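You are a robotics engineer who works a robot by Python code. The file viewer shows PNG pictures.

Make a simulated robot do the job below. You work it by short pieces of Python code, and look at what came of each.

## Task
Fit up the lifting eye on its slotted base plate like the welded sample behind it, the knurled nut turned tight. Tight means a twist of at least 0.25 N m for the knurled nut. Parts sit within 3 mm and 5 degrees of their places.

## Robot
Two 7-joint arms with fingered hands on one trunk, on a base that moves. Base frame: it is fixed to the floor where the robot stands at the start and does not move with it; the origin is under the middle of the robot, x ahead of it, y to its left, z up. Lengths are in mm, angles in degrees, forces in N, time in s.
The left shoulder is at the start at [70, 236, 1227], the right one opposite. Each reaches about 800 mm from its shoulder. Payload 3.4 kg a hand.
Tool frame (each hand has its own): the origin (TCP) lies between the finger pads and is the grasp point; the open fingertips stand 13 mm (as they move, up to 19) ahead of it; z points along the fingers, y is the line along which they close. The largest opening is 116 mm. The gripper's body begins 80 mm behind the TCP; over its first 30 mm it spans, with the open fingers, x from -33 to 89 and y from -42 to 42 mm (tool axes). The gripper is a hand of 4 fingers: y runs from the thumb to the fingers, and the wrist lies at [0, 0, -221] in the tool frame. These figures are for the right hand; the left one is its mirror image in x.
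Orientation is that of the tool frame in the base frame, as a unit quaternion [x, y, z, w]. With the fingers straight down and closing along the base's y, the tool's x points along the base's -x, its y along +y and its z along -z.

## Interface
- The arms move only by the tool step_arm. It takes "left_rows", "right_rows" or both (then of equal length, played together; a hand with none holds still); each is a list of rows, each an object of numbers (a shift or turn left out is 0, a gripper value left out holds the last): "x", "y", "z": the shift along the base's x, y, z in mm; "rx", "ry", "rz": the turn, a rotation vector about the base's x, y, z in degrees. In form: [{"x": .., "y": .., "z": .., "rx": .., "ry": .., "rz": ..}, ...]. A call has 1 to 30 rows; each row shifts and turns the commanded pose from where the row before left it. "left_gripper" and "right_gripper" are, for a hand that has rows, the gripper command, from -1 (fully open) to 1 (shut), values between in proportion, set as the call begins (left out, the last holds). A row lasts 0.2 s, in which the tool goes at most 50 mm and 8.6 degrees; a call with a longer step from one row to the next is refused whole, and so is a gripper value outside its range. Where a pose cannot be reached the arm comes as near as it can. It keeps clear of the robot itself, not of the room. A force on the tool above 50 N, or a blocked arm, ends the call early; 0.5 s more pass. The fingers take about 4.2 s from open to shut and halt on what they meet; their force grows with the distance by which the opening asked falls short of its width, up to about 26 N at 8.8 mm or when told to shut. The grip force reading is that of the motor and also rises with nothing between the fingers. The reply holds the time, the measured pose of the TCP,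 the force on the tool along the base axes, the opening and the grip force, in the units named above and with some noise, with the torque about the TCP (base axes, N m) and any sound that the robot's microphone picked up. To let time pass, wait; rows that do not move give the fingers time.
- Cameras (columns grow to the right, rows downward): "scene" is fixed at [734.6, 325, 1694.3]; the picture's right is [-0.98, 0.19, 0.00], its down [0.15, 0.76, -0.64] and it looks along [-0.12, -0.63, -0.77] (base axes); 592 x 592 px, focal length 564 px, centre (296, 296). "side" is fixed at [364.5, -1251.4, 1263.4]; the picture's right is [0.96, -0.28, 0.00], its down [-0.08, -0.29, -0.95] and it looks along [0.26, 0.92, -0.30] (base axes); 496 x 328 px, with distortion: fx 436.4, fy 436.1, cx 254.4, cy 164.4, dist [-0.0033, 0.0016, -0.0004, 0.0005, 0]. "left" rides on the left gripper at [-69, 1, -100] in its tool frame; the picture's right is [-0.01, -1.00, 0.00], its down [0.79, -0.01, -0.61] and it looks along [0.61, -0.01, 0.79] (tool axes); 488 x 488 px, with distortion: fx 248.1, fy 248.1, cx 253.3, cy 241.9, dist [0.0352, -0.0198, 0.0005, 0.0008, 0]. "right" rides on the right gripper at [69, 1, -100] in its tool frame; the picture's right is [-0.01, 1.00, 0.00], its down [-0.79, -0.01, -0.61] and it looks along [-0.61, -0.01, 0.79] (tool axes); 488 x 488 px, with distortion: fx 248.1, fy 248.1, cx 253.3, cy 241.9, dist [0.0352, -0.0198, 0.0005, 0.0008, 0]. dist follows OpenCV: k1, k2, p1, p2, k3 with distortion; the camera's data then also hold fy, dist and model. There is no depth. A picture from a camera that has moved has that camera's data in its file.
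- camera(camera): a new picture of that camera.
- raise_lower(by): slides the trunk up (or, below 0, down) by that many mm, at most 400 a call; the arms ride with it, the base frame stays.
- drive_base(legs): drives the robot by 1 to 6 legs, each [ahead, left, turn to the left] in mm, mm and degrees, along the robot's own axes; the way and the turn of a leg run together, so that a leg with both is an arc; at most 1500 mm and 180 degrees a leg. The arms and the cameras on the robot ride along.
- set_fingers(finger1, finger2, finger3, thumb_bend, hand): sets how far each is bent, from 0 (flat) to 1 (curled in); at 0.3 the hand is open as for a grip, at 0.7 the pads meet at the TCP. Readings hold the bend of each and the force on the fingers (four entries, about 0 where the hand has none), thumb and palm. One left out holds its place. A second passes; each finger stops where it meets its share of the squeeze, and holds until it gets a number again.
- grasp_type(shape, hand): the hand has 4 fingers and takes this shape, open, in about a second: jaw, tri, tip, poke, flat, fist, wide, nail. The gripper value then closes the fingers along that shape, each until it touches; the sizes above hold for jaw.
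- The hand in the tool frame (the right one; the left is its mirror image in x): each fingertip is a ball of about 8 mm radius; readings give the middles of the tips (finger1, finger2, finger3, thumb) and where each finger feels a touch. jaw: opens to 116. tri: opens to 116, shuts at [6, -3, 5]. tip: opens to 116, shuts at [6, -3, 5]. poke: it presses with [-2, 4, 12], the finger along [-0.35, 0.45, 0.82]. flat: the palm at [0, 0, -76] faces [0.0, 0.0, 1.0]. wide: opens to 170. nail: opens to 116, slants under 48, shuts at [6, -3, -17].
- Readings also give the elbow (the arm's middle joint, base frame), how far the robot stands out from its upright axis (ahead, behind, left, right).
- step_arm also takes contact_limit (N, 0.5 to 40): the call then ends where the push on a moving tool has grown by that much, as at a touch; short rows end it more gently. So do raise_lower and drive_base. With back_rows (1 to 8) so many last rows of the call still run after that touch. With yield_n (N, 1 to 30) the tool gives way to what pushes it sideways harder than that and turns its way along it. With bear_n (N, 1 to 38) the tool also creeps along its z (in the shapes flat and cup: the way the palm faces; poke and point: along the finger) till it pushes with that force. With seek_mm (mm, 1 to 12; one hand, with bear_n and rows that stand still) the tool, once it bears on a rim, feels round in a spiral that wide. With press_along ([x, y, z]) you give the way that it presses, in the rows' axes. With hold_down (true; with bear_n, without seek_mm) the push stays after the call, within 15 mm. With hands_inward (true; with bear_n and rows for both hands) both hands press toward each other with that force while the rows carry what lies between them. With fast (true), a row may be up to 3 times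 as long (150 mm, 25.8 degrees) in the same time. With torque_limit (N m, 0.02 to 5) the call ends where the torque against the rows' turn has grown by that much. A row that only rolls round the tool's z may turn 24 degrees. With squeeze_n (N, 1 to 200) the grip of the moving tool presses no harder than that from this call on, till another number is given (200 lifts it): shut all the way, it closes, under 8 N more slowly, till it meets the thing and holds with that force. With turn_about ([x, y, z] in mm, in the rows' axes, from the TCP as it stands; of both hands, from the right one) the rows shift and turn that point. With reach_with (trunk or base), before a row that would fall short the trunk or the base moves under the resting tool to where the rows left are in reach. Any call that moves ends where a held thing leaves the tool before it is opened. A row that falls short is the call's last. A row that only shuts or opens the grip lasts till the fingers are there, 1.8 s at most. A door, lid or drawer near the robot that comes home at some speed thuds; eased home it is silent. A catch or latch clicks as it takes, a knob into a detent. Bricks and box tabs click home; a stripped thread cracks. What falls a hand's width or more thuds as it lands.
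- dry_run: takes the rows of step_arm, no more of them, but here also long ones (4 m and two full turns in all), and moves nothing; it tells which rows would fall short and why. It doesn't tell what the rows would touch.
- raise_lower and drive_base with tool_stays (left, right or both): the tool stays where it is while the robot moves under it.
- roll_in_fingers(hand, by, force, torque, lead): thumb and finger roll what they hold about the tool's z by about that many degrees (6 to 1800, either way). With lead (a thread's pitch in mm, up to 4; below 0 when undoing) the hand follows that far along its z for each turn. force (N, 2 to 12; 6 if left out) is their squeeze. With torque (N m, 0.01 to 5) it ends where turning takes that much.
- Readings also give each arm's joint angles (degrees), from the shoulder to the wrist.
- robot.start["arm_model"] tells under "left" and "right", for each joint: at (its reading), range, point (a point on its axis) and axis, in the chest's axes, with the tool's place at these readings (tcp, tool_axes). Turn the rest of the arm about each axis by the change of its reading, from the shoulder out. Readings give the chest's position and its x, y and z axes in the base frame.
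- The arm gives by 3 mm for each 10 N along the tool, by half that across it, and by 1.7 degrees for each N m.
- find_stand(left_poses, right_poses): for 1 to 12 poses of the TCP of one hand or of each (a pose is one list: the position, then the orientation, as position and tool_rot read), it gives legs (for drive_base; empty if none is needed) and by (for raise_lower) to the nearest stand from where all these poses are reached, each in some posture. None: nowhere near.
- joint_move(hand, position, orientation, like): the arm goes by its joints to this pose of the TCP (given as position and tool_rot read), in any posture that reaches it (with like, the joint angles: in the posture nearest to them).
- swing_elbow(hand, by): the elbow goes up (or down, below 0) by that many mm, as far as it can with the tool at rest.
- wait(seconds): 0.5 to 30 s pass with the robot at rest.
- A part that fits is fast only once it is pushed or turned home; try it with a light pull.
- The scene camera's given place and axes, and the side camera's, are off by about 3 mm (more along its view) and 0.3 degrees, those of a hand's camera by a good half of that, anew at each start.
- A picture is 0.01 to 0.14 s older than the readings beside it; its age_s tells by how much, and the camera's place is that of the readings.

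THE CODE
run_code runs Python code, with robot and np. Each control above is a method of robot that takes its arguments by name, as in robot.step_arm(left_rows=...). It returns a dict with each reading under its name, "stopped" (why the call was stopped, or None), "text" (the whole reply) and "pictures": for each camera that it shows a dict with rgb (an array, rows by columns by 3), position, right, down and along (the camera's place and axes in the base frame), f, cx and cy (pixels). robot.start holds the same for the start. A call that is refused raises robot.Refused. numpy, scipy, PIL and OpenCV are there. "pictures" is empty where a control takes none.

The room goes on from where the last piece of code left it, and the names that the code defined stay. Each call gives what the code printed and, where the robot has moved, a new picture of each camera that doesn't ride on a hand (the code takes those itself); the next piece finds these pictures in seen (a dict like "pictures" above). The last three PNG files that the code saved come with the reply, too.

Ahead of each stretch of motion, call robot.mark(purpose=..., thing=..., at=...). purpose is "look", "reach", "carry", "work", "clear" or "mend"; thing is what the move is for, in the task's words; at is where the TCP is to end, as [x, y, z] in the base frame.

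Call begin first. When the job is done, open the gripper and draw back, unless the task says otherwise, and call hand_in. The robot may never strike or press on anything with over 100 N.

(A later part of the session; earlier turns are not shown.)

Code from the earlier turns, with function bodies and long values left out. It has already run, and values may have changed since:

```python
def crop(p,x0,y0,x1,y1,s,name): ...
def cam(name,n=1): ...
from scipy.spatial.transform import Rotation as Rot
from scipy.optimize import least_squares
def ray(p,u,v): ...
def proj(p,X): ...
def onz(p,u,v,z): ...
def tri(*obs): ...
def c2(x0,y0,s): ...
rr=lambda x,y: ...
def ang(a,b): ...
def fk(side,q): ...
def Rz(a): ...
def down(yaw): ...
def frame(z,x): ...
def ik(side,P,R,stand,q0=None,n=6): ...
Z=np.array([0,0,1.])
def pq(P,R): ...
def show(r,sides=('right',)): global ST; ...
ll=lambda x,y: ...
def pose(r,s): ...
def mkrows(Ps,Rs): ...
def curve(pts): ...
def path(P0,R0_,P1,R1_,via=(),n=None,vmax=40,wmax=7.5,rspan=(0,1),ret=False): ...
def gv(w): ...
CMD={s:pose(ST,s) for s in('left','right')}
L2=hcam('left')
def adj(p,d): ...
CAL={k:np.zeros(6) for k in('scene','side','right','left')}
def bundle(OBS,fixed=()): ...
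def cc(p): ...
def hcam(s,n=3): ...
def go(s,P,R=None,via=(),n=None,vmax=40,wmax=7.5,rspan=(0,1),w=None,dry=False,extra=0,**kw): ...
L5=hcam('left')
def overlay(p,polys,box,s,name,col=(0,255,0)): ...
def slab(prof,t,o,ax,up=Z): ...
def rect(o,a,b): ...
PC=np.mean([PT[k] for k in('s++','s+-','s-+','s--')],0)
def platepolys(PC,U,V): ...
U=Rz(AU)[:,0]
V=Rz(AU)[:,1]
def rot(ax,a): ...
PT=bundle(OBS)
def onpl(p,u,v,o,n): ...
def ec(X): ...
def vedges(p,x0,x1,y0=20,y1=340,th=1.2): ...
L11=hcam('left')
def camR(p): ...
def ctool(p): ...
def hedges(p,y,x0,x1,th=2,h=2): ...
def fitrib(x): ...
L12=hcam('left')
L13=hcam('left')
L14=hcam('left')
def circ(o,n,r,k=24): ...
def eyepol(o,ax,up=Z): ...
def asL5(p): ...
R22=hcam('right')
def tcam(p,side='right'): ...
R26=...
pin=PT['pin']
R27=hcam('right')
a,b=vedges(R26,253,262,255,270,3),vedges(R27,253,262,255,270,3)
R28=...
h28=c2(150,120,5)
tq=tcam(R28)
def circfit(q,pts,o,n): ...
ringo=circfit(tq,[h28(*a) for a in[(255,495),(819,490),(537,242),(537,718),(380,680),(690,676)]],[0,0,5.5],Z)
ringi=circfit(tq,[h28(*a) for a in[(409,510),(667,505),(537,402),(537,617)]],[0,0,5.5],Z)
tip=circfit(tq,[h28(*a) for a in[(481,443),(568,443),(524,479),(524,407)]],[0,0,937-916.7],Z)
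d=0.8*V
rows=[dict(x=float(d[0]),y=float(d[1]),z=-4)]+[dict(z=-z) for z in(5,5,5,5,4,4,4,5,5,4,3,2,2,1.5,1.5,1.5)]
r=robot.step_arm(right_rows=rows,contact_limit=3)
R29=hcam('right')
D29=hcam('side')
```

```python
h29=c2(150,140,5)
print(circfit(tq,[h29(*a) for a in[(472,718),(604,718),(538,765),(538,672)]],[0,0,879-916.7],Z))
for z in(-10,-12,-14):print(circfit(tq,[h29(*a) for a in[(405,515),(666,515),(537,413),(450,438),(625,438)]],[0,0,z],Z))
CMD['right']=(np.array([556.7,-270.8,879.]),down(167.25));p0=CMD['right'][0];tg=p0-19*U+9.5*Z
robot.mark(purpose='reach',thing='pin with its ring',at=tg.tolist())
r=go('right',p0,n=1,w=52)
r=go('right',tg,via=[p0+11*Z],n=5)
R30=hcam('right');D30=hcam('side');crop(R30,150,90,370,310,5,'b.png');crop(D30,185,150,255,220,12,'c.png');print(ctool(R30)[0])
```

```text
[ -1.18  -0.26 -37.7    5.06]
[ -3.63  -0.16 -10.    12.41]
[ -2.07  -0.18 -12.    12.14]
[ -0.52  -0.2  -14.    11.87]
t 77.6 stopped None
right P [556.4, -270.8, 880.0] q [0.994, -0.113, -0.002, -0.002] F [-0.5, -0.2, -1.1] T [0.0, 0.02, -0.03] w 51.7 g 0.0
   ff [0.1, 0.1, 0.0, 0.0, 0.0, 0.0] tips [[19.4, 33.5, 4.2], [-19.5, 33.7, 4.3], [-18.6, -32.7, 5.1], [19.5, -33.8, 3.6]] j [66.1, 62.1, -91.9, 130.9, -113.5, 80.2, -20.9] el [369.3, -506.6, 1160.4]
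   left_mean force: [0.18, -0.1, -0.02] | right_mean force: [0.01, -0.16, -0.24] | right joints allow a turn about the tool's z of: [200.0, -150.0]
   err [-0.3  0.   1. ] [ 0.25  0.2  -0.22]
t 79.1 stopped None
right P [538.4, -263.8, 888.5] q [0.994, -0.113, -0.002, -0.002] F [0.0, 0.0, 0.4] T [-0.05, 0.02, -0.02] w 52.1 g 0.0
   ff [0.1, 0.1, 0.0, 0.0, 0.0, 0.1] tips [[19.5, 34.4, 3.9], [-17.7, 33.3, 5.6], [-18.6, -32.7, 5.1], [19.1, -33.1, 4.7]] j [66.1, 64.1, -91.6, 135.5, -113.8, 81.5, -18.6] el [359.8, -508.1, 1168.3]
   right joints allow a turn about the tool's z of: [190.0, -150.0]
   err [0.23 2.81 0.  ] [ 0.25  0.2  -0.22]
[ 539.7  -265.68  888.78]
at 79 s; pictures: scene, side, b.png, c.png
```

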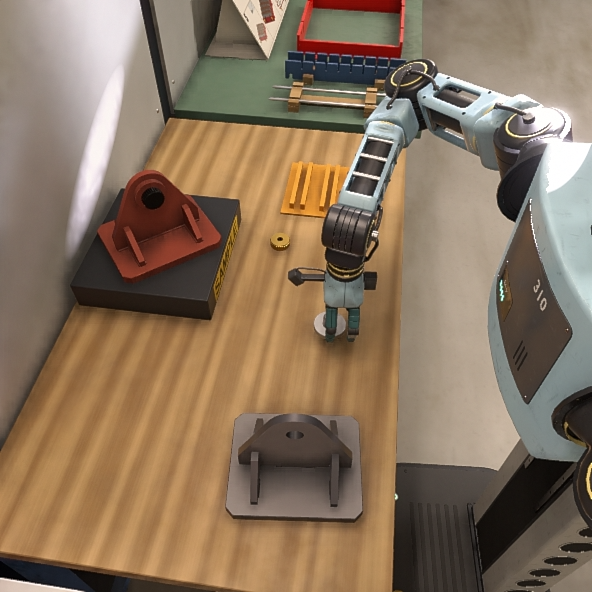

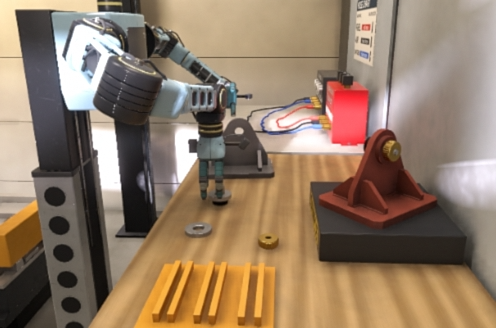

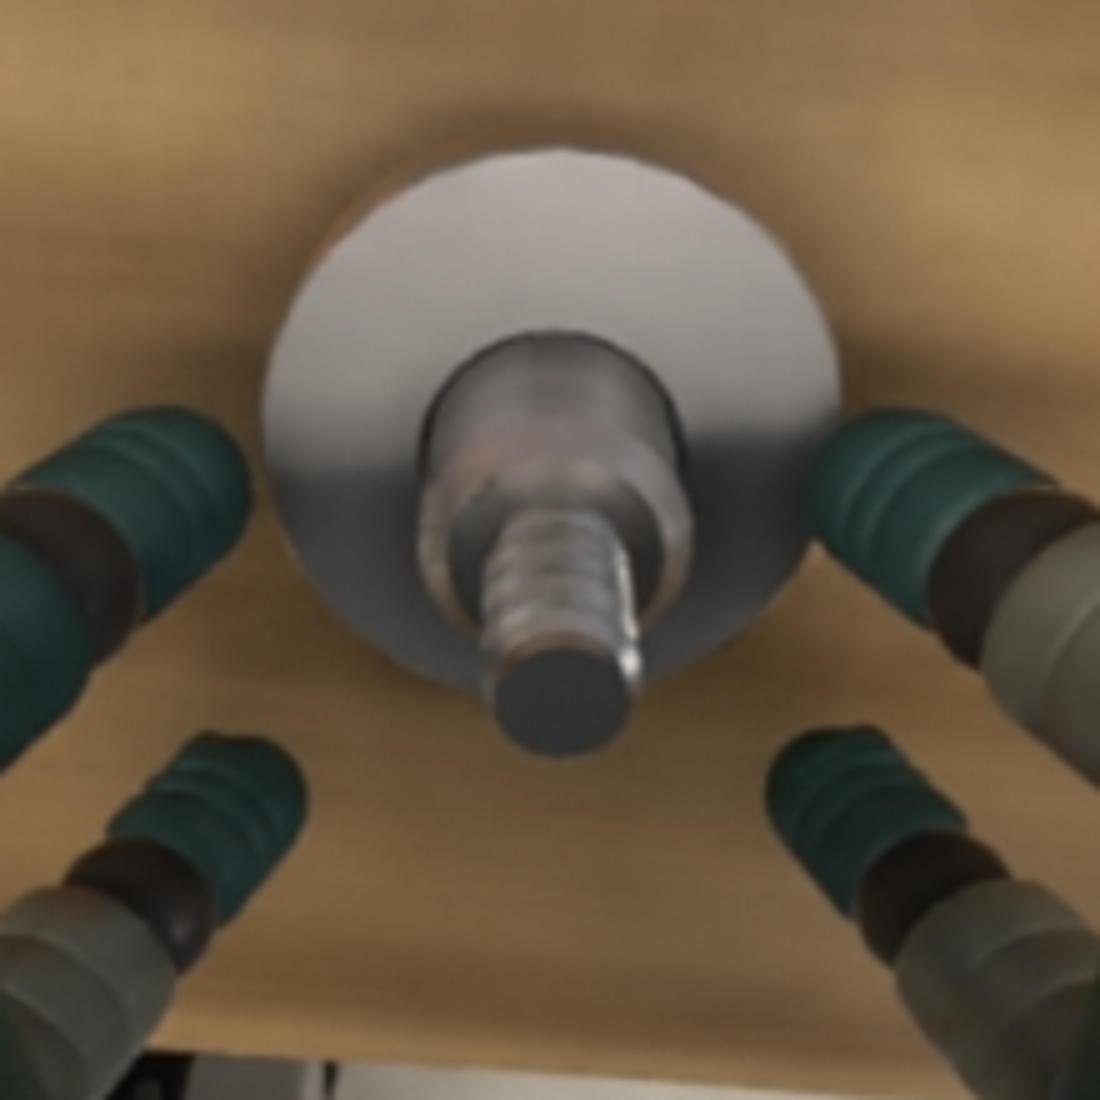

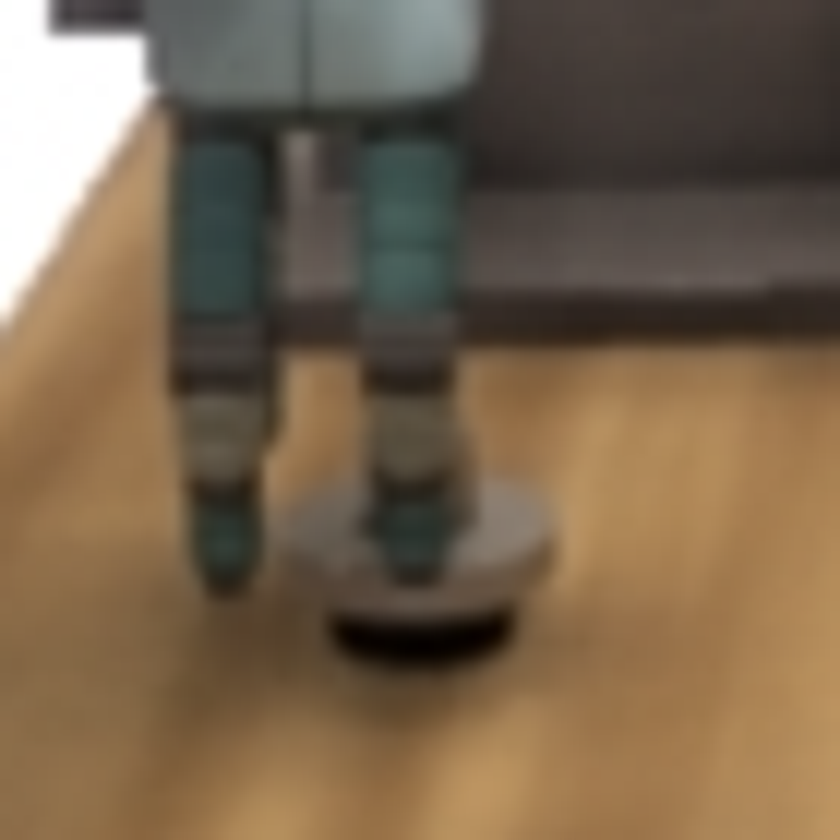

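```python
h30=c2(150,90,5)
for z in(14,15,16):print(circfit(tq,[h30(*a) for a in[(262,420),(842,400),(558,148),(350,220),(760,225),(380,652),(730,645)]],[0,0,z],Z),circfit(tq,[h30(*a) for a in[(493,703),(630,703),(561,759),(561,647)]],[0,0,z-43.2],Z))
```

```text
[16.72  1.57 14.   29.02] [ 17.47   1.49 -29.2    4.95]
[16.28  1.59 15.   29.27] [ 16.78   1.52 -28.2    5.02]
[15.83  1.61 16.   29.51] [ 16.08   1.56 -27.2    5.08]
at 79 s; pictures: none, as the robot has not moved
```

```python
r=go('right',CMD['right'][0]-1.2*V-0.8*U+0.7*Z,n=1,w=0,squeeze_n=14,extra=7)
R31=hcam('right');D31=hcam('side');crop(R31,150,90,370,310,5,'b.png');crop(D31,185,150,255,220,12,'c.png');print(ctool(R31)[0])
```

```text
t 81.3 stopped None
right P [537.2, -266.2, 888.4] q [0.994, -0.113, -0.001, -0.002] F [0.3, 0.1, 2.0] T [-0.07, -0.02, -0.02] w 21.7 g 14.0
   ff [4.1, 0.0, 0.1, 0.0, 3.5, 0.1] tips [[19.0, 26.8, 5.3], [-18.6, 8.0, 5.9], [-19.3, -5.0, 4.7], [18.7, -26.1, 5.4]] j [66.0, 64.6, -91.6, 135.8, -113.8, 81.4, -18.7] el [357.7, -504.3, 1164.3]
   left_mean force: [0.01, -0.1, -0.08] | right_mean force: [-0.18, 0.12, 1.88] | right_touch: [[22.1, 27.7, 14.1], -, -, [15.0, -27.9, 14.0]] | right joints allow a turn about the tool's z of: [190.0, -150.0]
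   err [ 0.08  1.4  -0.8 ] [ 0.24  0.09 -0.22]
[ 538.32 -267.32  889.96]
at 81 s; pictures: scene, side, b.png, c.png
```

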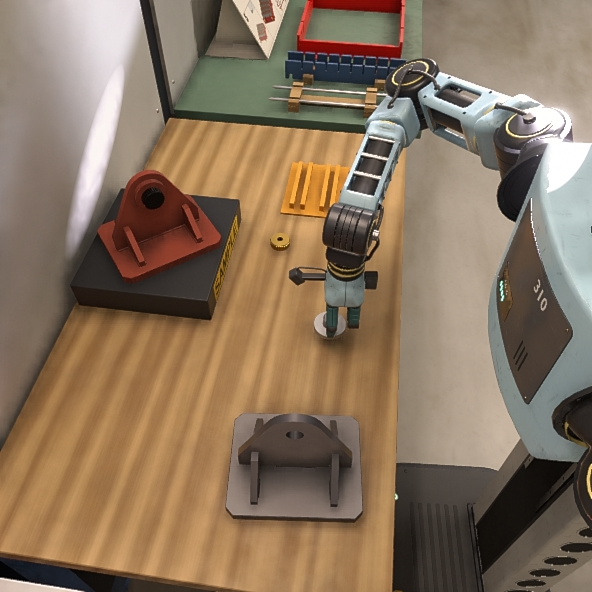

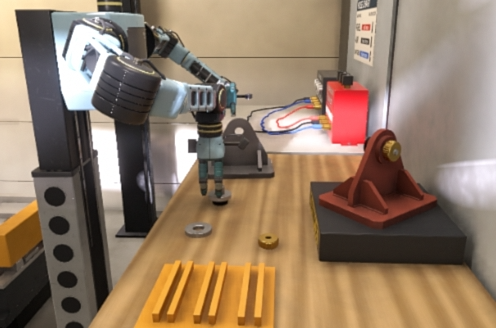

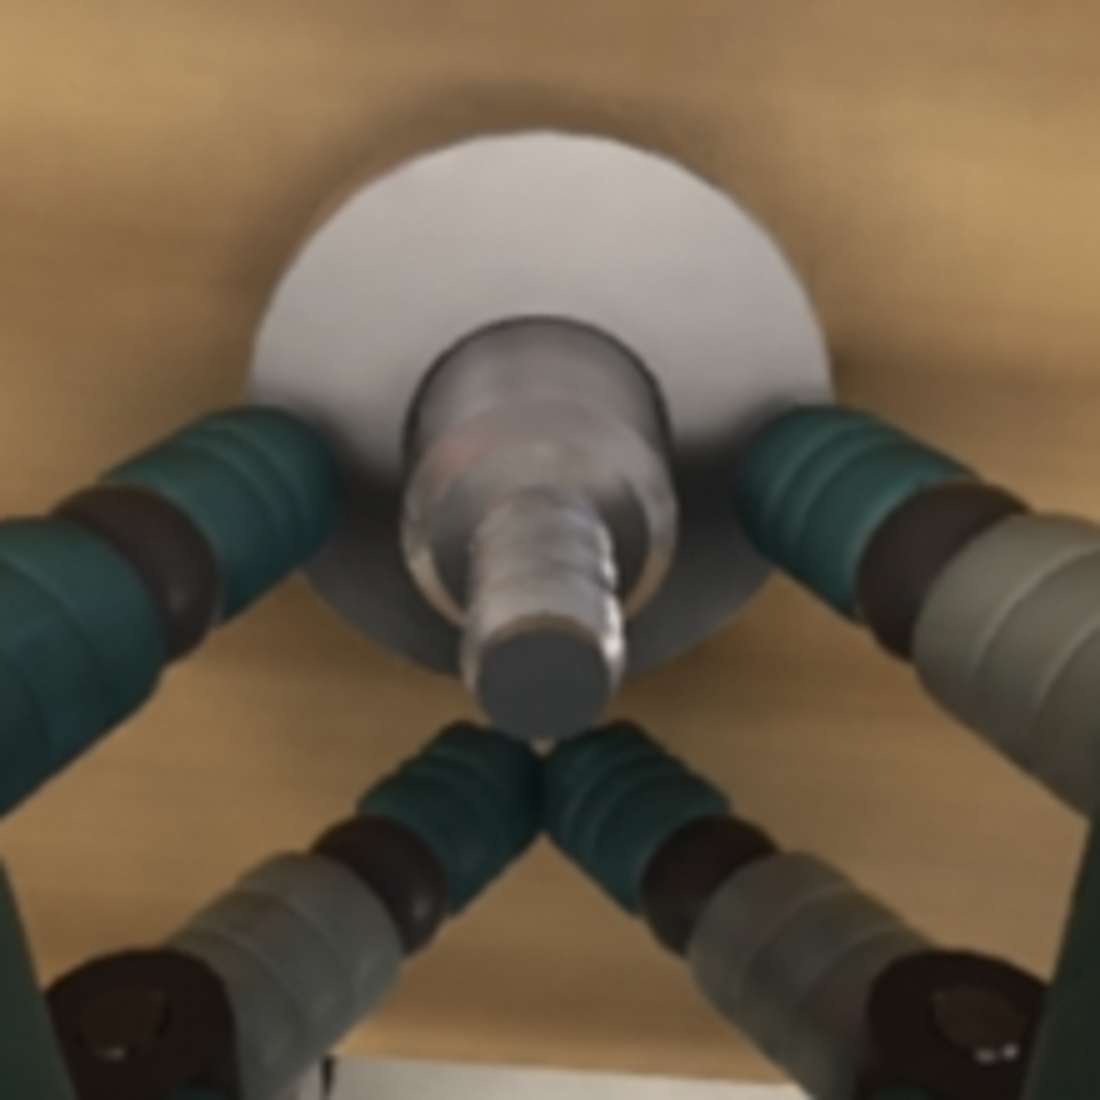

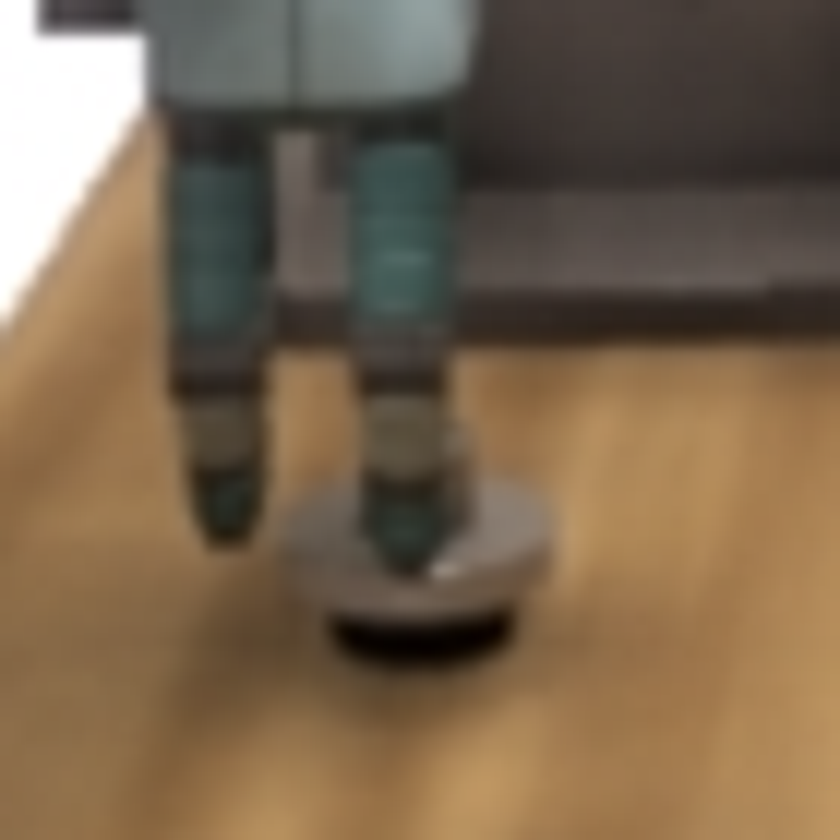

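```python
robot.mark(purpose='mend',thing='pin: nails caught on the ring',at=(CMD['right'][0]+2*Z).tolist())
r=go('right',CMD['right'][0]+2.0*Z+0.3*U,n=2,w=43)
R32=hcam('right');crop(R32,150,90,370,310,5,'a.png')
robot.mark(purpose='reach',thing='pin with its ring',at=(CMD['right'][0]).tolist())
r=go('right',CMD['right'][0],n=1,w=0,squeeze_n=14,extra=1)
R33=hcam('right');D33=hcam('side');crop(R33,150,90,370,310,5,'b.png');crop(D33,185,150,255,220,12,'c.png');print(ctool(R33)[0])
```

```text
t 82.3 stopped None
right P [536.7, -266.4, 890.8] q [0.994, -0.113, -0.002, -0.002] F [0.2, -0.2, 0.3] T [-0.02, 0.01, -0.01] w 43.6 g 0.2
   ff [0.0, 0.0, 0.0, 0.0, 0.0, 0.0] tips [[18.4, 29.9, 5.0], [-19.0, 28.7, 4.2], [-18.4, -28.4, 4.2], [19.7, -30.2, 5.5]] j [66.2, 64.9, -91.4, 136.0, -113.4, 81.6, -18.9] el [356.8, -511.7, 1167.2]
   right joints allow a turn about the tool's z of: [190.0, -150.0]
   err [-0.72  1.27 -0.4 ] [ 0.25  0.2  -0.22]
t 84.8 stopped None
right P [536.5, -266.4, 890.4] q [0.994, -0.112, -0.003, -0.001] F [-0.1, 0.9, 0.5] T [-0.01, 0.0, -0.04] w 13.8 g 13.8
   ff [12.9, 0.0, 0.0, 0.0, 13.0, 0.0] tips [[18.6, 16.8, 3.2], [-18.7, 7.7, 3.1], [-18.2, -4.5, 4.6], [18.3, -16.8, 3.4]] j [66.2, 64.9, -91.4, 136.0, -113.4, 81.6, -18.9] el [356.8, -511.7, 1167.2]
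   left_mean force: [0.08, -0.09, 0.02] | right_mean force: [0.04, -0.02, 0.12] | right_touch: [[19.3, 12.9, 4.1], -, -, [20.4, -12.7, 3.7]] | right joints allow a turn about the tool's z of: [190.0, -150.0]
   err [-0.92  1.27 -0.8 ] [ 0.15  0.33 -0.11]
[ 537.16 -267.87  890.22]
at 85 s; pictures: scene, side, a.png, b.png, c.png
```

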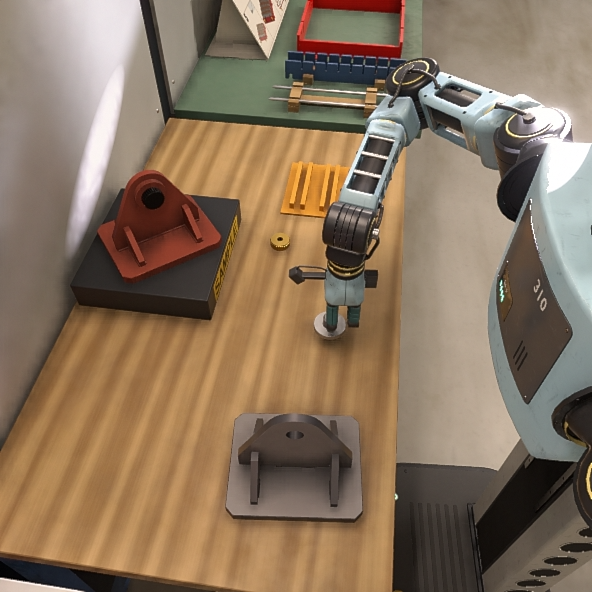

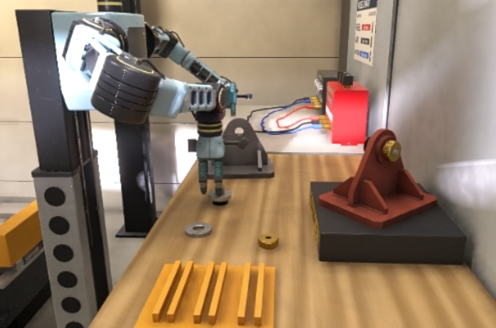

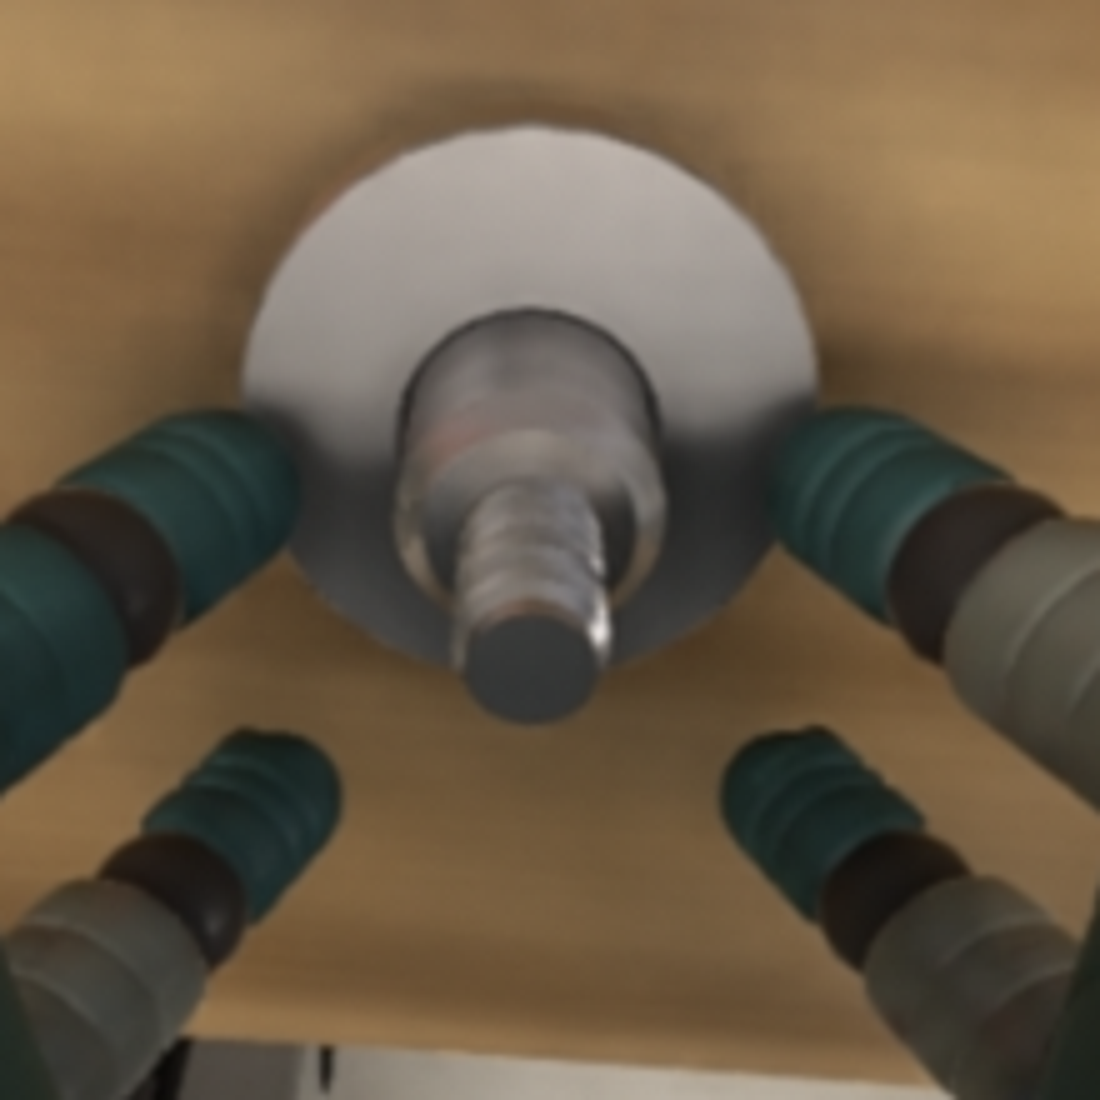

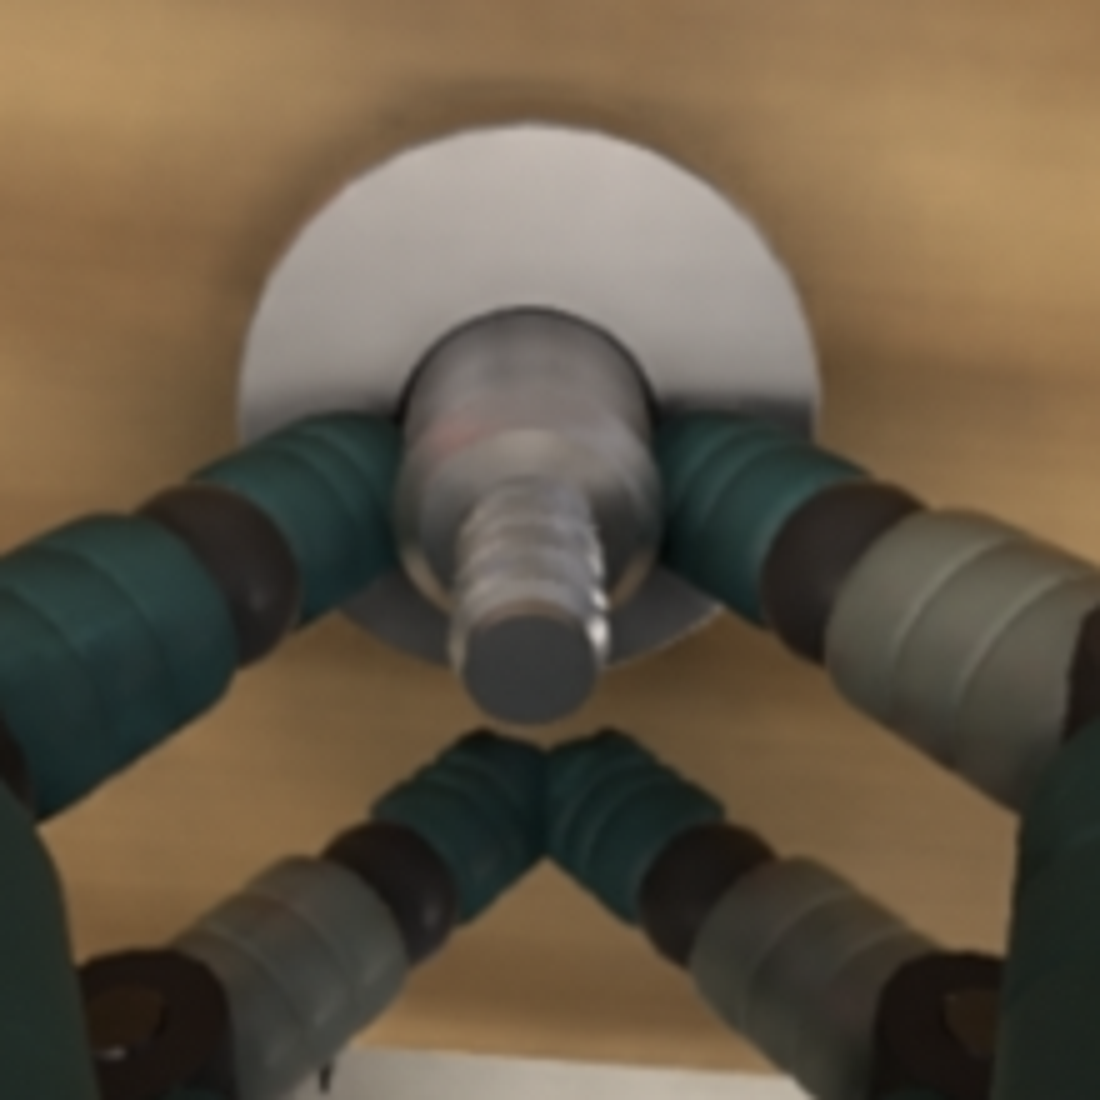

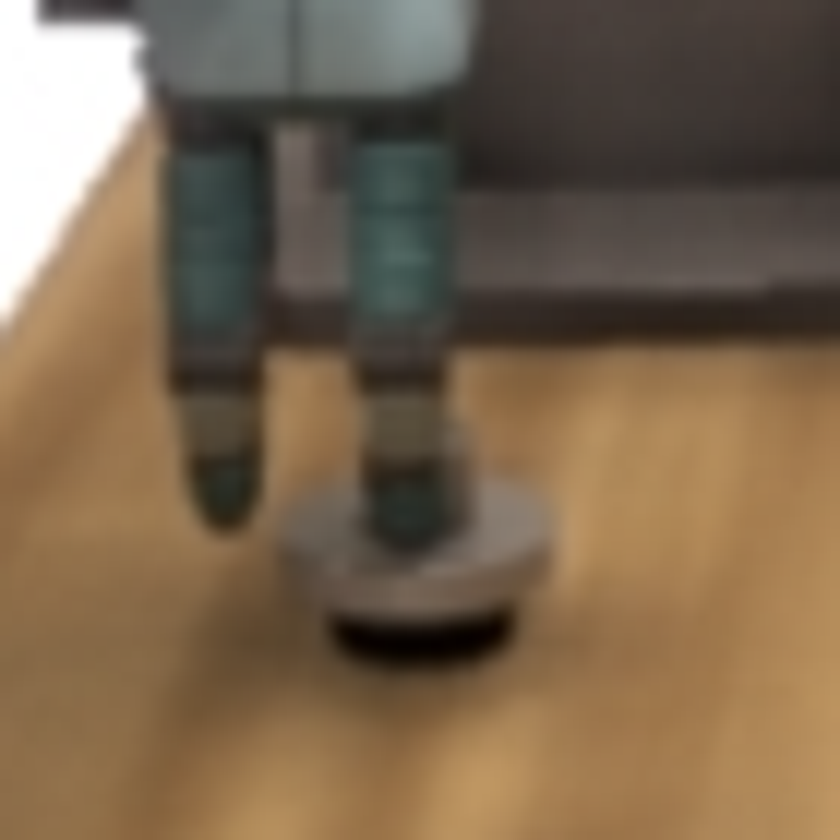

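```python
HP=PC+20*V;HP[2]=1100.
RH=frame(V,U);tgR=HP-19.3*U
robot.mark(purpose='carry',thing='pin with its ring, to the left hand',at=tgR.tolist())
CMD['right']=(CMD['right'][0]+[-.3,.6,-.5],CMD['right'][1])
r=go('right',CMD['right'][0]+10*Z,n=2)
R34=hcam('right');crop(R34,150,90,370,310,5,'b.png')
for p in(R33,R34):print(vedges(p,252,261,100,240,6))
p0=CMD['right'][0]
rr_=path(*CMD['right'],tgR,RH,via=[p0+60*Z+10*U,p0+200*Z+60*U+60*V],rspan=(.12,.95),vmax=30,wmax=6.5)
tgL=HP+(39.7+35)*V
lr=path(*CMD['left'],tgL,frame(-V,-U),n=len(rr_))
print(len(rr_),robot.dry_run(left_rows=lr,right_rows=rr_)['text'])
Ps,Rs=path(*CMD['right'],tgR,RH,via=[p0+60*Z+10*U,p0+200*Z+60*U+60*V],rspan=(.12,.95),vmax=30,wmax=6.5,ret=True)
print(np.c_[(Ps-PC)@U,(Ps-PC)@V,Ps[:,2],[R[2,2] for R in Rs]].T)
```

```text
t 85.8 stopped None
right P [536.9, -265.9, 902.0] q [0.994, -0.112, -0.003, -0.001] F [-0.6, -0.3, -4.9] T [0.03, 0.08, 0.03] w 13.7 g 14.1
   ff [12.2, 0.0, 0.0, 0.1, 12.2, 0.0] tips [[18.6, 16.8, 3.2], [-18.7, 7.7, 3.1], [-18.2, -4.5, 4.6], [18.3, -16.8, 3.4]] j [67.2, 65.2, -90.2, 137.1, -111.6, 82.9, -18.6] el [356.3, -507.8, 1172.3]
   right_touch: [[19.2, 11.4, 4.1], -, -, [19.5, -11.8, 3.9]] | right joints allow a turn about the tool's z of: [190.0, -150.0]
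   err [-0.22  1.17  1.3 ] [ 0.15  0.33 -0.11]
[105.13, 114.76, 150.8, 156.96, 175.53, 180.9, 184.29, 191.92, 194.7, 198.54, 205.52, 209.58, 212.61, 234.3, 238.02]
[104.44, 108.93, 114.18, 150.5, 154.19, 156.68, 174.96, 180.4, 183.62, 185.91, 188.06, 204.78, 208.79, 233.55, 238.08]
19 every row is in reach
left fingertips at the last pose, as now bent (base frame): [[705.0, 54.0, 1062.0], [668.0, 63.0, 1062.0], [668.0, 62.0, 1138.0], [705.0, 54.0, 1138.0]]
right fingertips at the last pose, as now bent (base frame): [[671.0, -5.0, 1083.0], [633.0, 3.0, 1093.0], [633.0, 3.0, 1104.0], [671.0, -5.0, 1117.0]]
[[ -73.36  -71.98  -68.9   -63.57  -57.53  -50.92  -43.84  -36.43  -30.2   -25.79  -22.79  -20.77  -19.45  -18.65  -18.25  -18.17  -18.34  -18.73  -19.09
   -19.3 ]
 [-260.47 -260.34 -259.33 -256.11 -251.12 -244.64 -236.88 -227.79 -212.96 -193.31 -171.35 -148.3  -124.69 -100.8   -76.74  -52.6   -28.42   -4.21   11.93
    20.  ]
 [ 900.7   908.65  924.46  947.86  970.77  993.14 1014.96 1036.14 1054.08 1067.44 1077.14 1084.24 1089.48 1093.32 1096.08 1098.   1099.22 1099.85 1100.
  1100.  ]
 [  -1.     -1.     -1.     -1.     -0.99   -0.98   -0.95   -0.9    -0.85   -0.79   -0.71   -0.63   -0.54   -0.45   -0.34   -0.24   -0.13   -0.02    0.
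     0.  ]]
at 86 s; pictures: scene, side, b.png
```

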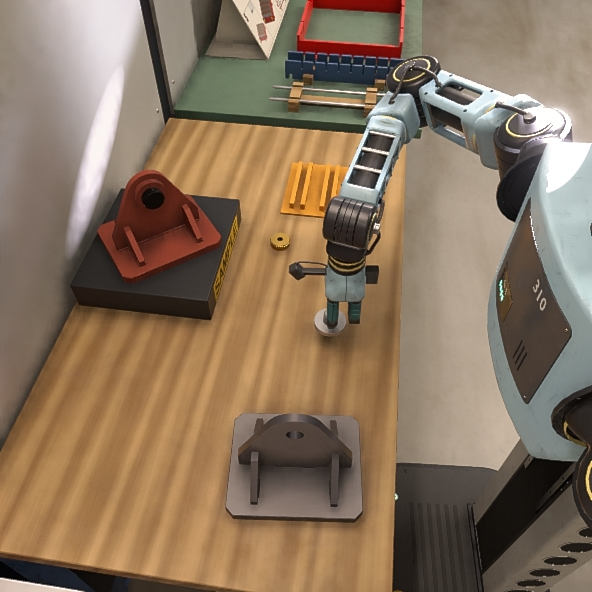

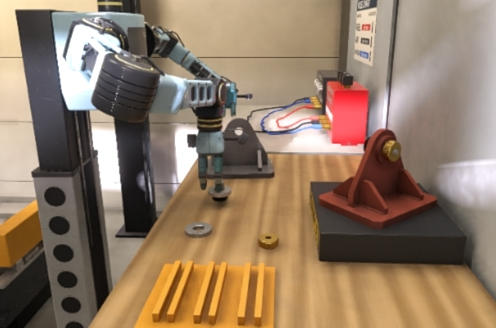

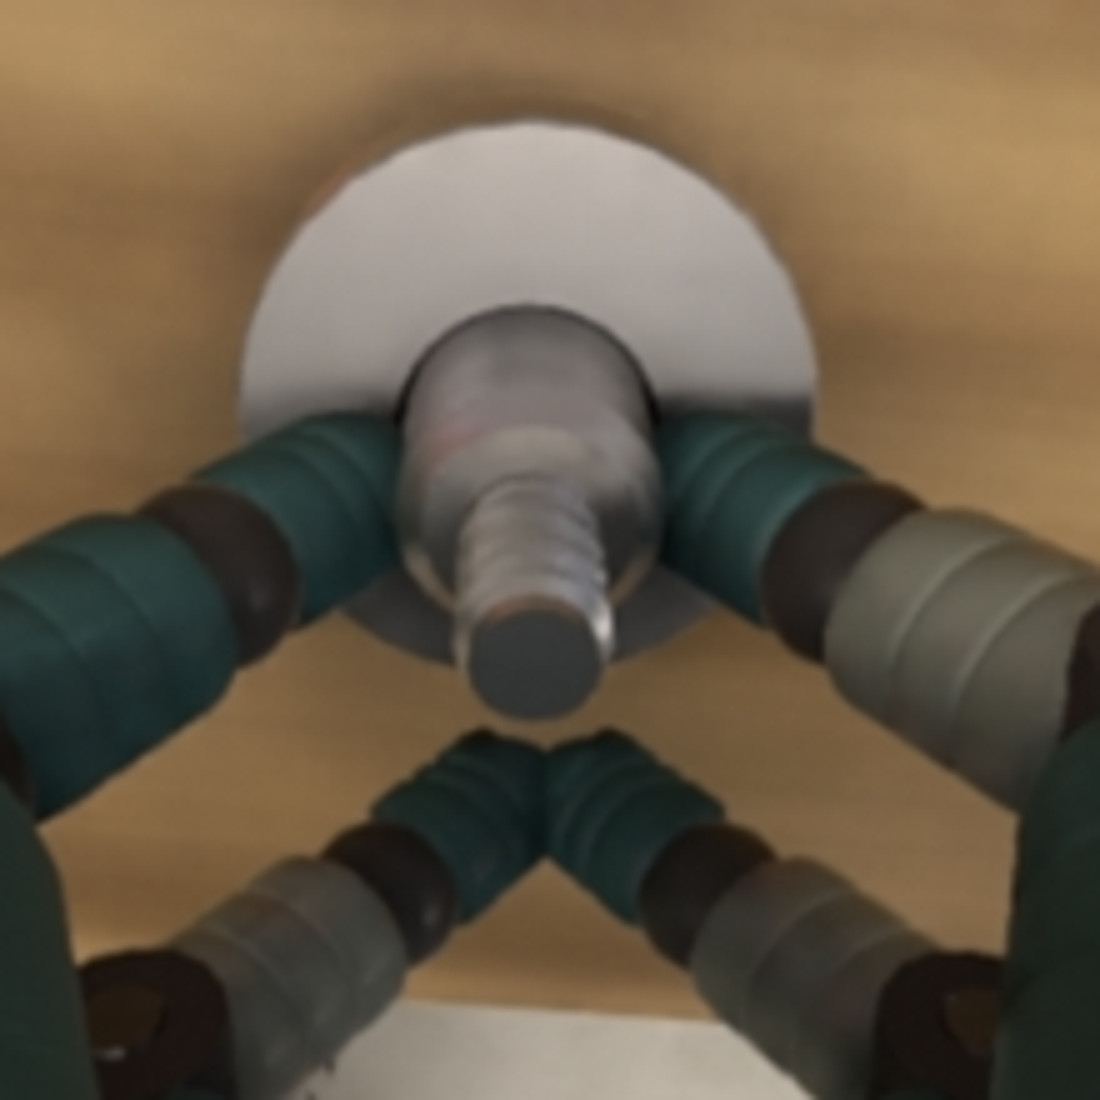

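```python
r=robot.step_arm(left_rows=lr,right_rows=rr_,left_gripper=gv(38));show(r,('left','right'))
CMD['left']=(tgL,frame(-V,-U));CMD['right']=(tgR,RH)
R35=hcam('right');L35=hcam('left');S35=hcam('scene');D35=hcam('side')
print(ctool(R35)[0]-tgR,R35['tool'][0]-tgR,L35['tool'][0]-tgL)
crop(R35,150,70,370,290,5,'a.png');crop(L35,150,90,370,310,5,'b.png');crop(S35,245,365,345,465,10,'c.png')
```

```text
t 91.0 stopped None
left P [687.1, 63.6, 1101.0] q [0.078, 0.704, -0.702, -0.076] F [-0.5, 0.1, 0.3] T [0.0, -0.02, 0.01] w 38.1 g 0.0
   ff [0.0, 0.0, 0.1, 0.0, 0.0, 0.0] tips [[-18.9, 27.0, 4.2], [19.0, 27.9, 4.7], [19.0, -26.8, 5.0], [-19.3, -27.3, 4.9]] j [48.5, 87.9, -70.6, 117.2, -0.1, 58.7, -112.3] el [513.3, 464.1, 1203.2]
right P [651.5, -5.6, 1099.0] q [0.703, -0.078, 0.076, -0.703] F [-0.3, 0.1, -3.5] T [-0.01, 0.06, -0.02] w 13.3 g 13.5
   ff [15.3, 0.0, 0.0, 0.1, 11.2, 0.0] tips [[19.2, 17.4, 4.2], [-18.7, 7.7, 3.1], [-18.2, -4.5, 4.6], [18.3, -16.8, 3.4]] j [46.0, 44.0, -67.9, 121.2, -45.6, 23.7, -74.5] el [403.2, -454.0, 1083.3]
   right_touch: [[19.9, 11.7, 5.1], -, -, [20.4, -12.2, 3.4]] | left joints allow a turn about the tool's z of: [60.0, -280.0] | right joints allow a turn about the tool's z of: [340.0, -110.0]
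[-0.05 -0.27 -2.69] [-0.24 -0.15 -1.  ] [0.05 0.45 1.  ]
at 91 s; pictures: scene, side, a.png, b.png, c.png
```

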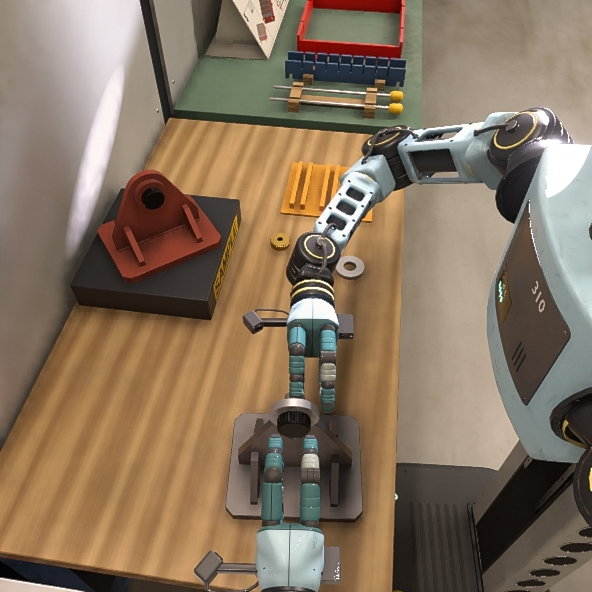

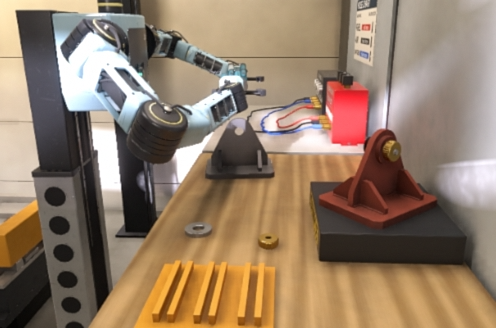

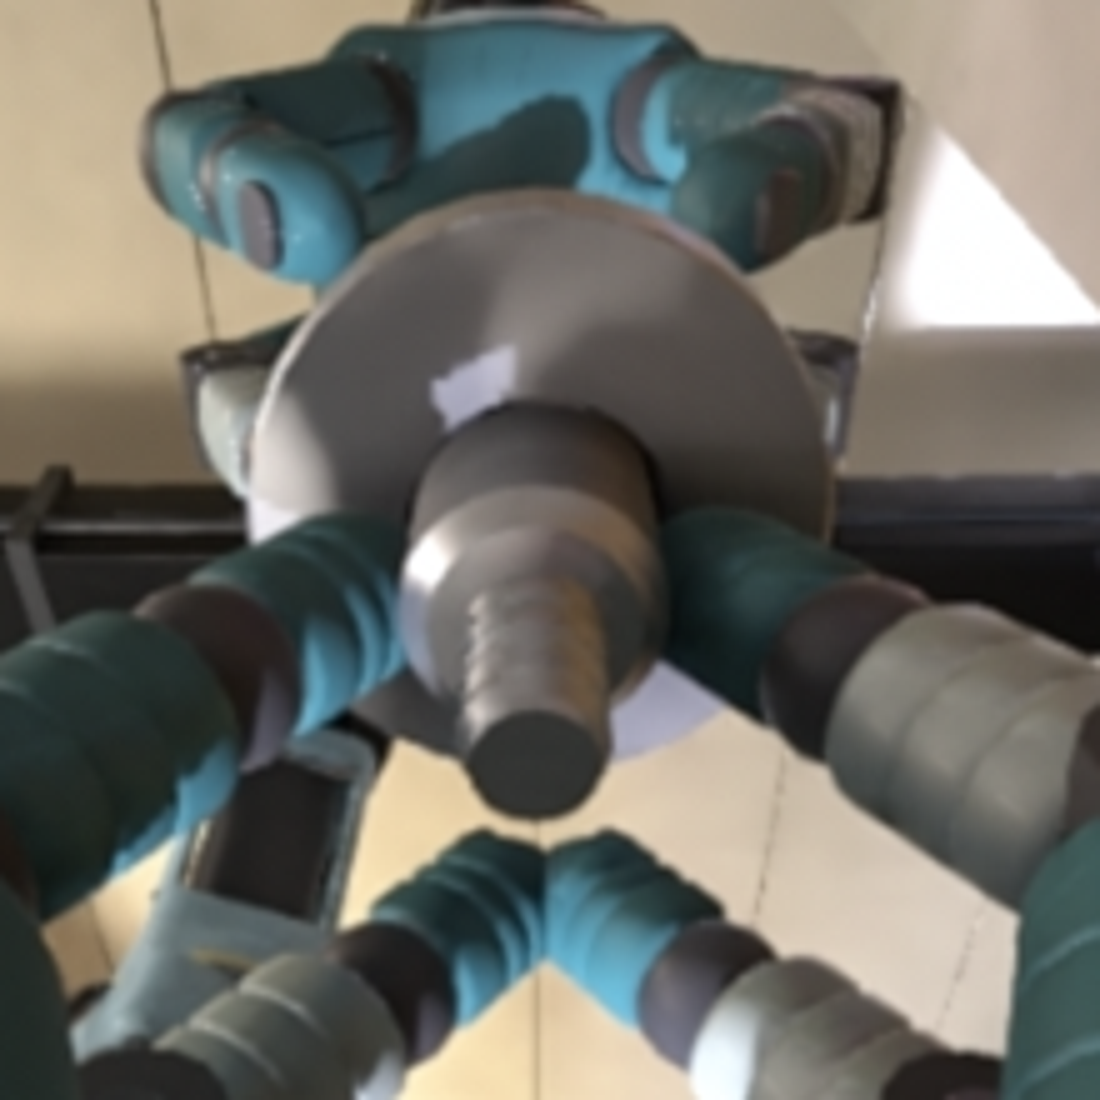

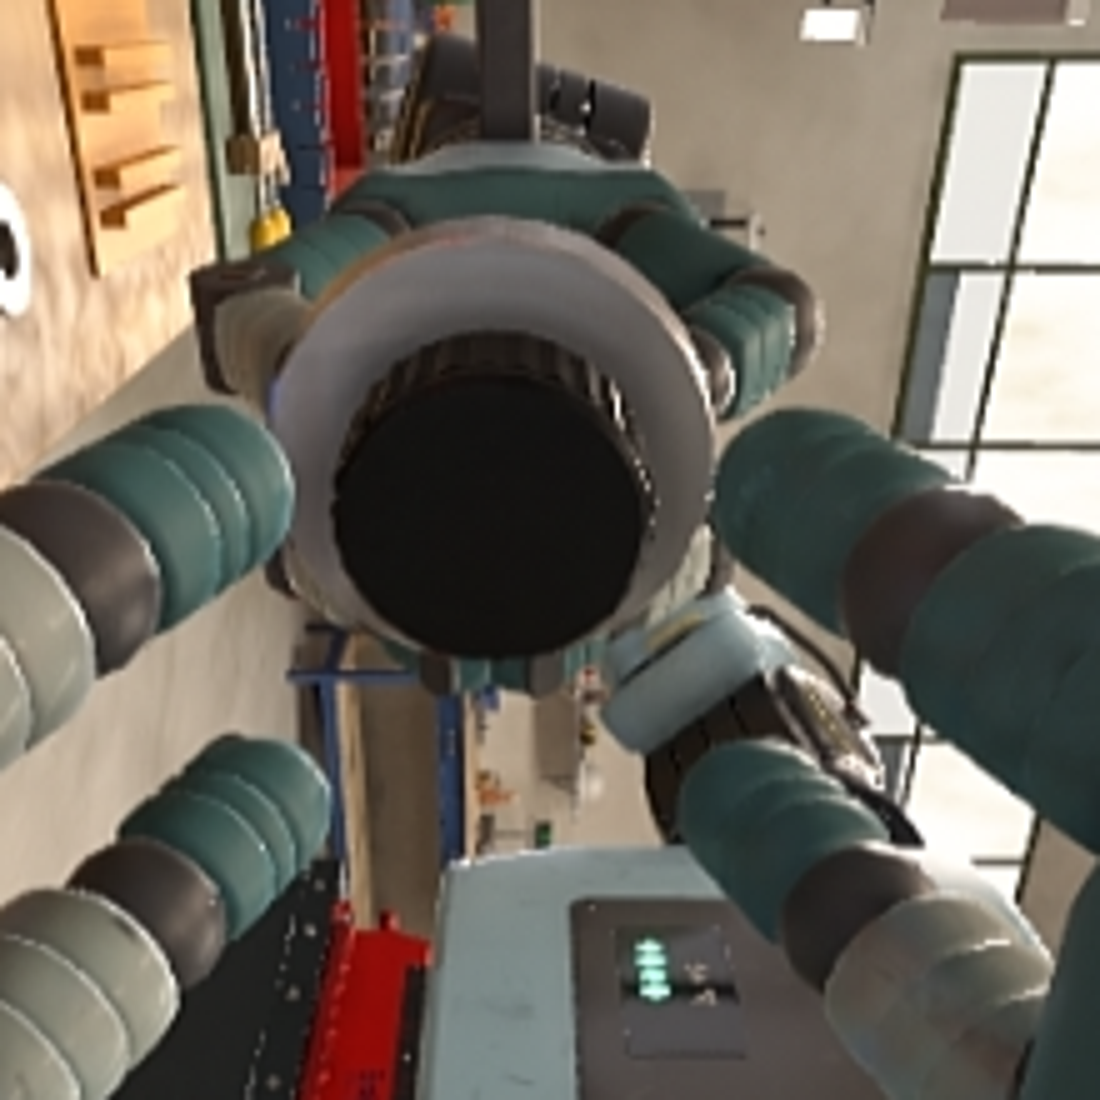

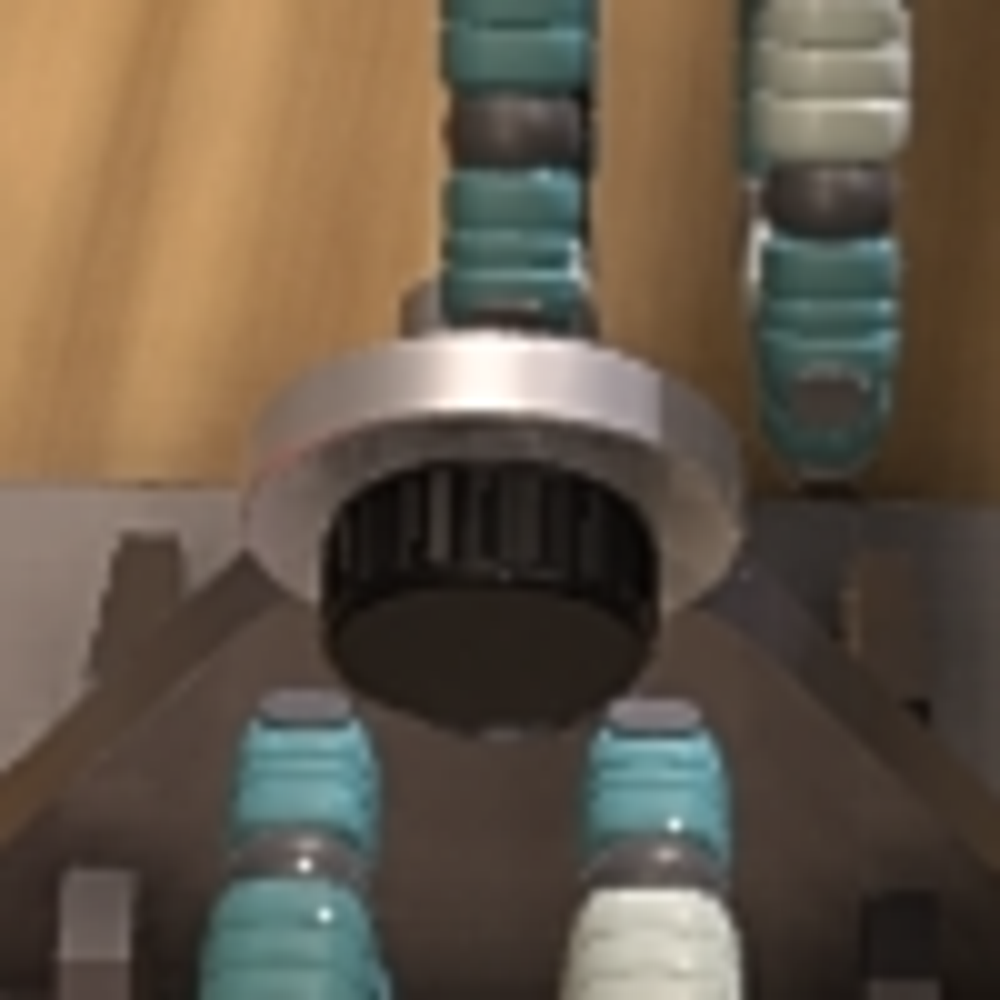

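```python
pl=[L2,L5,L11,L12,L13,L14,L35]
mo=np.array([p['tool'][1].T@(p['position']-p['tool'][0]) for p in pl]);print(mo.mean(0),mo.std(0))
MRL=Rot.from_matrix([p['tool'][1].T@camR(p) for p in pl]).mean().as_matrix();MOL=mo.mean(0)
q=dict(L35);q['position']=MOL.copy();q['right'],q['down'],q['along']=MRL.T;tl=adj(q,CAL['left'])
print('L tips',(proj(tl,[[-19,27.2,4.9],[19,27.2,4.9],[19,-27.2,4.9],[-19,-27.2,4.9]])+.5-[150,90])*5)
print('R tips (R32)',(proj(tq,[[19,30,4.9],[-19,28.6,4.5],[-19,-28.6,4.5],[19,-30,4.9]])+.5-[150,90])*5)
hd=[h30(*a) for a in[(332,520),(650,515),(490,662),(490,374),(380,618),(605,620),(385,415),(590,410)]]
for z in(32,35,38):print('head face',circfit(tl,hd,[0,0,z],Z))
for z in(47,50,53):print('head under',circfit(tl,[h30(*a) for a in[(497,331),(400,360),(350,415),(590,362),(635,420)]],[0,0,z],Z))
wf=[h30(*a) for a in[(270,440),(714,445),(497,243),(350,295),(640,295),(310,580),(660,590)]]
for z in(47,50,53):print('ring',circfit(tl,wf,[0,0,z],Z))
h35=c2(150,70,5)
print('tip',circfit(tq,[h35(*a) for a in[(468,765),(603,765),(536,820),(536,711)]],[0,0,-26.2],Z),circfit(tq,[h30(*a) for a in[(467,665),(602,665),(535,720),(535,611)]],[0,0,-26.2],Z))
print('shoulder',circfit(tq,[h35(*a) for a in[(400,605),(668,605),(536,486),(440,525),(630,525)]],[0,0,-1.5],Z),circfit(tq,[h30(*a) for a in[(397,505),(665,505),(532,387),(437,425),(627,425)]],[0,0,-1.5],Z))
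s35=c2(245,365,10);PL_,RL_=CMD['left']
for v in(58,60,62):
    c=circfit(cc(S35),[s35(*a) for a in[(324,650),(660,660),(492,582),(492,733)]],PC+v*V,V);print('scene head',RL_.T@(c[:3]-PL_),c[3])
for a in[(305,692),(652,700)]:print('scene nail',RL_.T@(onz(cc(S35),*s35(*a),1100+29)-PL_))
```

```text
[ -67.96    0.67 -101.46] [0.62 0.42 0.77]
L tips [[217.56 482.31]
 [266.85 805.66]
 [763.08 808.03]
 [816.18 485.62]]
R tips (R32) [[858.59 480.7 ]
 [791.92 799.87]
 [280.42 802.11]
 [215.56 484.75]]
head face [-0.68  2.88 32.   18.4 ]
head face [ 0.83  2.95 35.   18.82]
head face [ 2.35  3.01 38.   19.24]
head under [ 0.93  2.98 47.   19.83]
head under [ 2.33  3.03 50.   20.23]
head under [ 3.72  3.09 53.   20.64]
ring [-0.44  3.18 47.   28.14]
ring [ 0.93  3.24 50.   28.71]
ring [ 2.3   3.3  53.   29.28]
tip [ 18.78  -0.37 -26.2    4.88] [ 18.78  -0.44 -26.2    4.88]
shoulder [18.58 -0.28 -1.5  11.97] [18.52 -0.54 -1.5  11.98]
scene head [ 0.55 11.77 36.7 ] 19.30294820187201
scene head [ 0.62  7.73 34.7 ] 19.172873314759762
scene head [ 0.7   3.68 32.7 ] 19.042798427647547
scene nail [-18.64 -29.    12.16]
scene nail [ 18.62 -29.    12.3 ]
at 91 s; pictures: none, as the robot has not moved
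```

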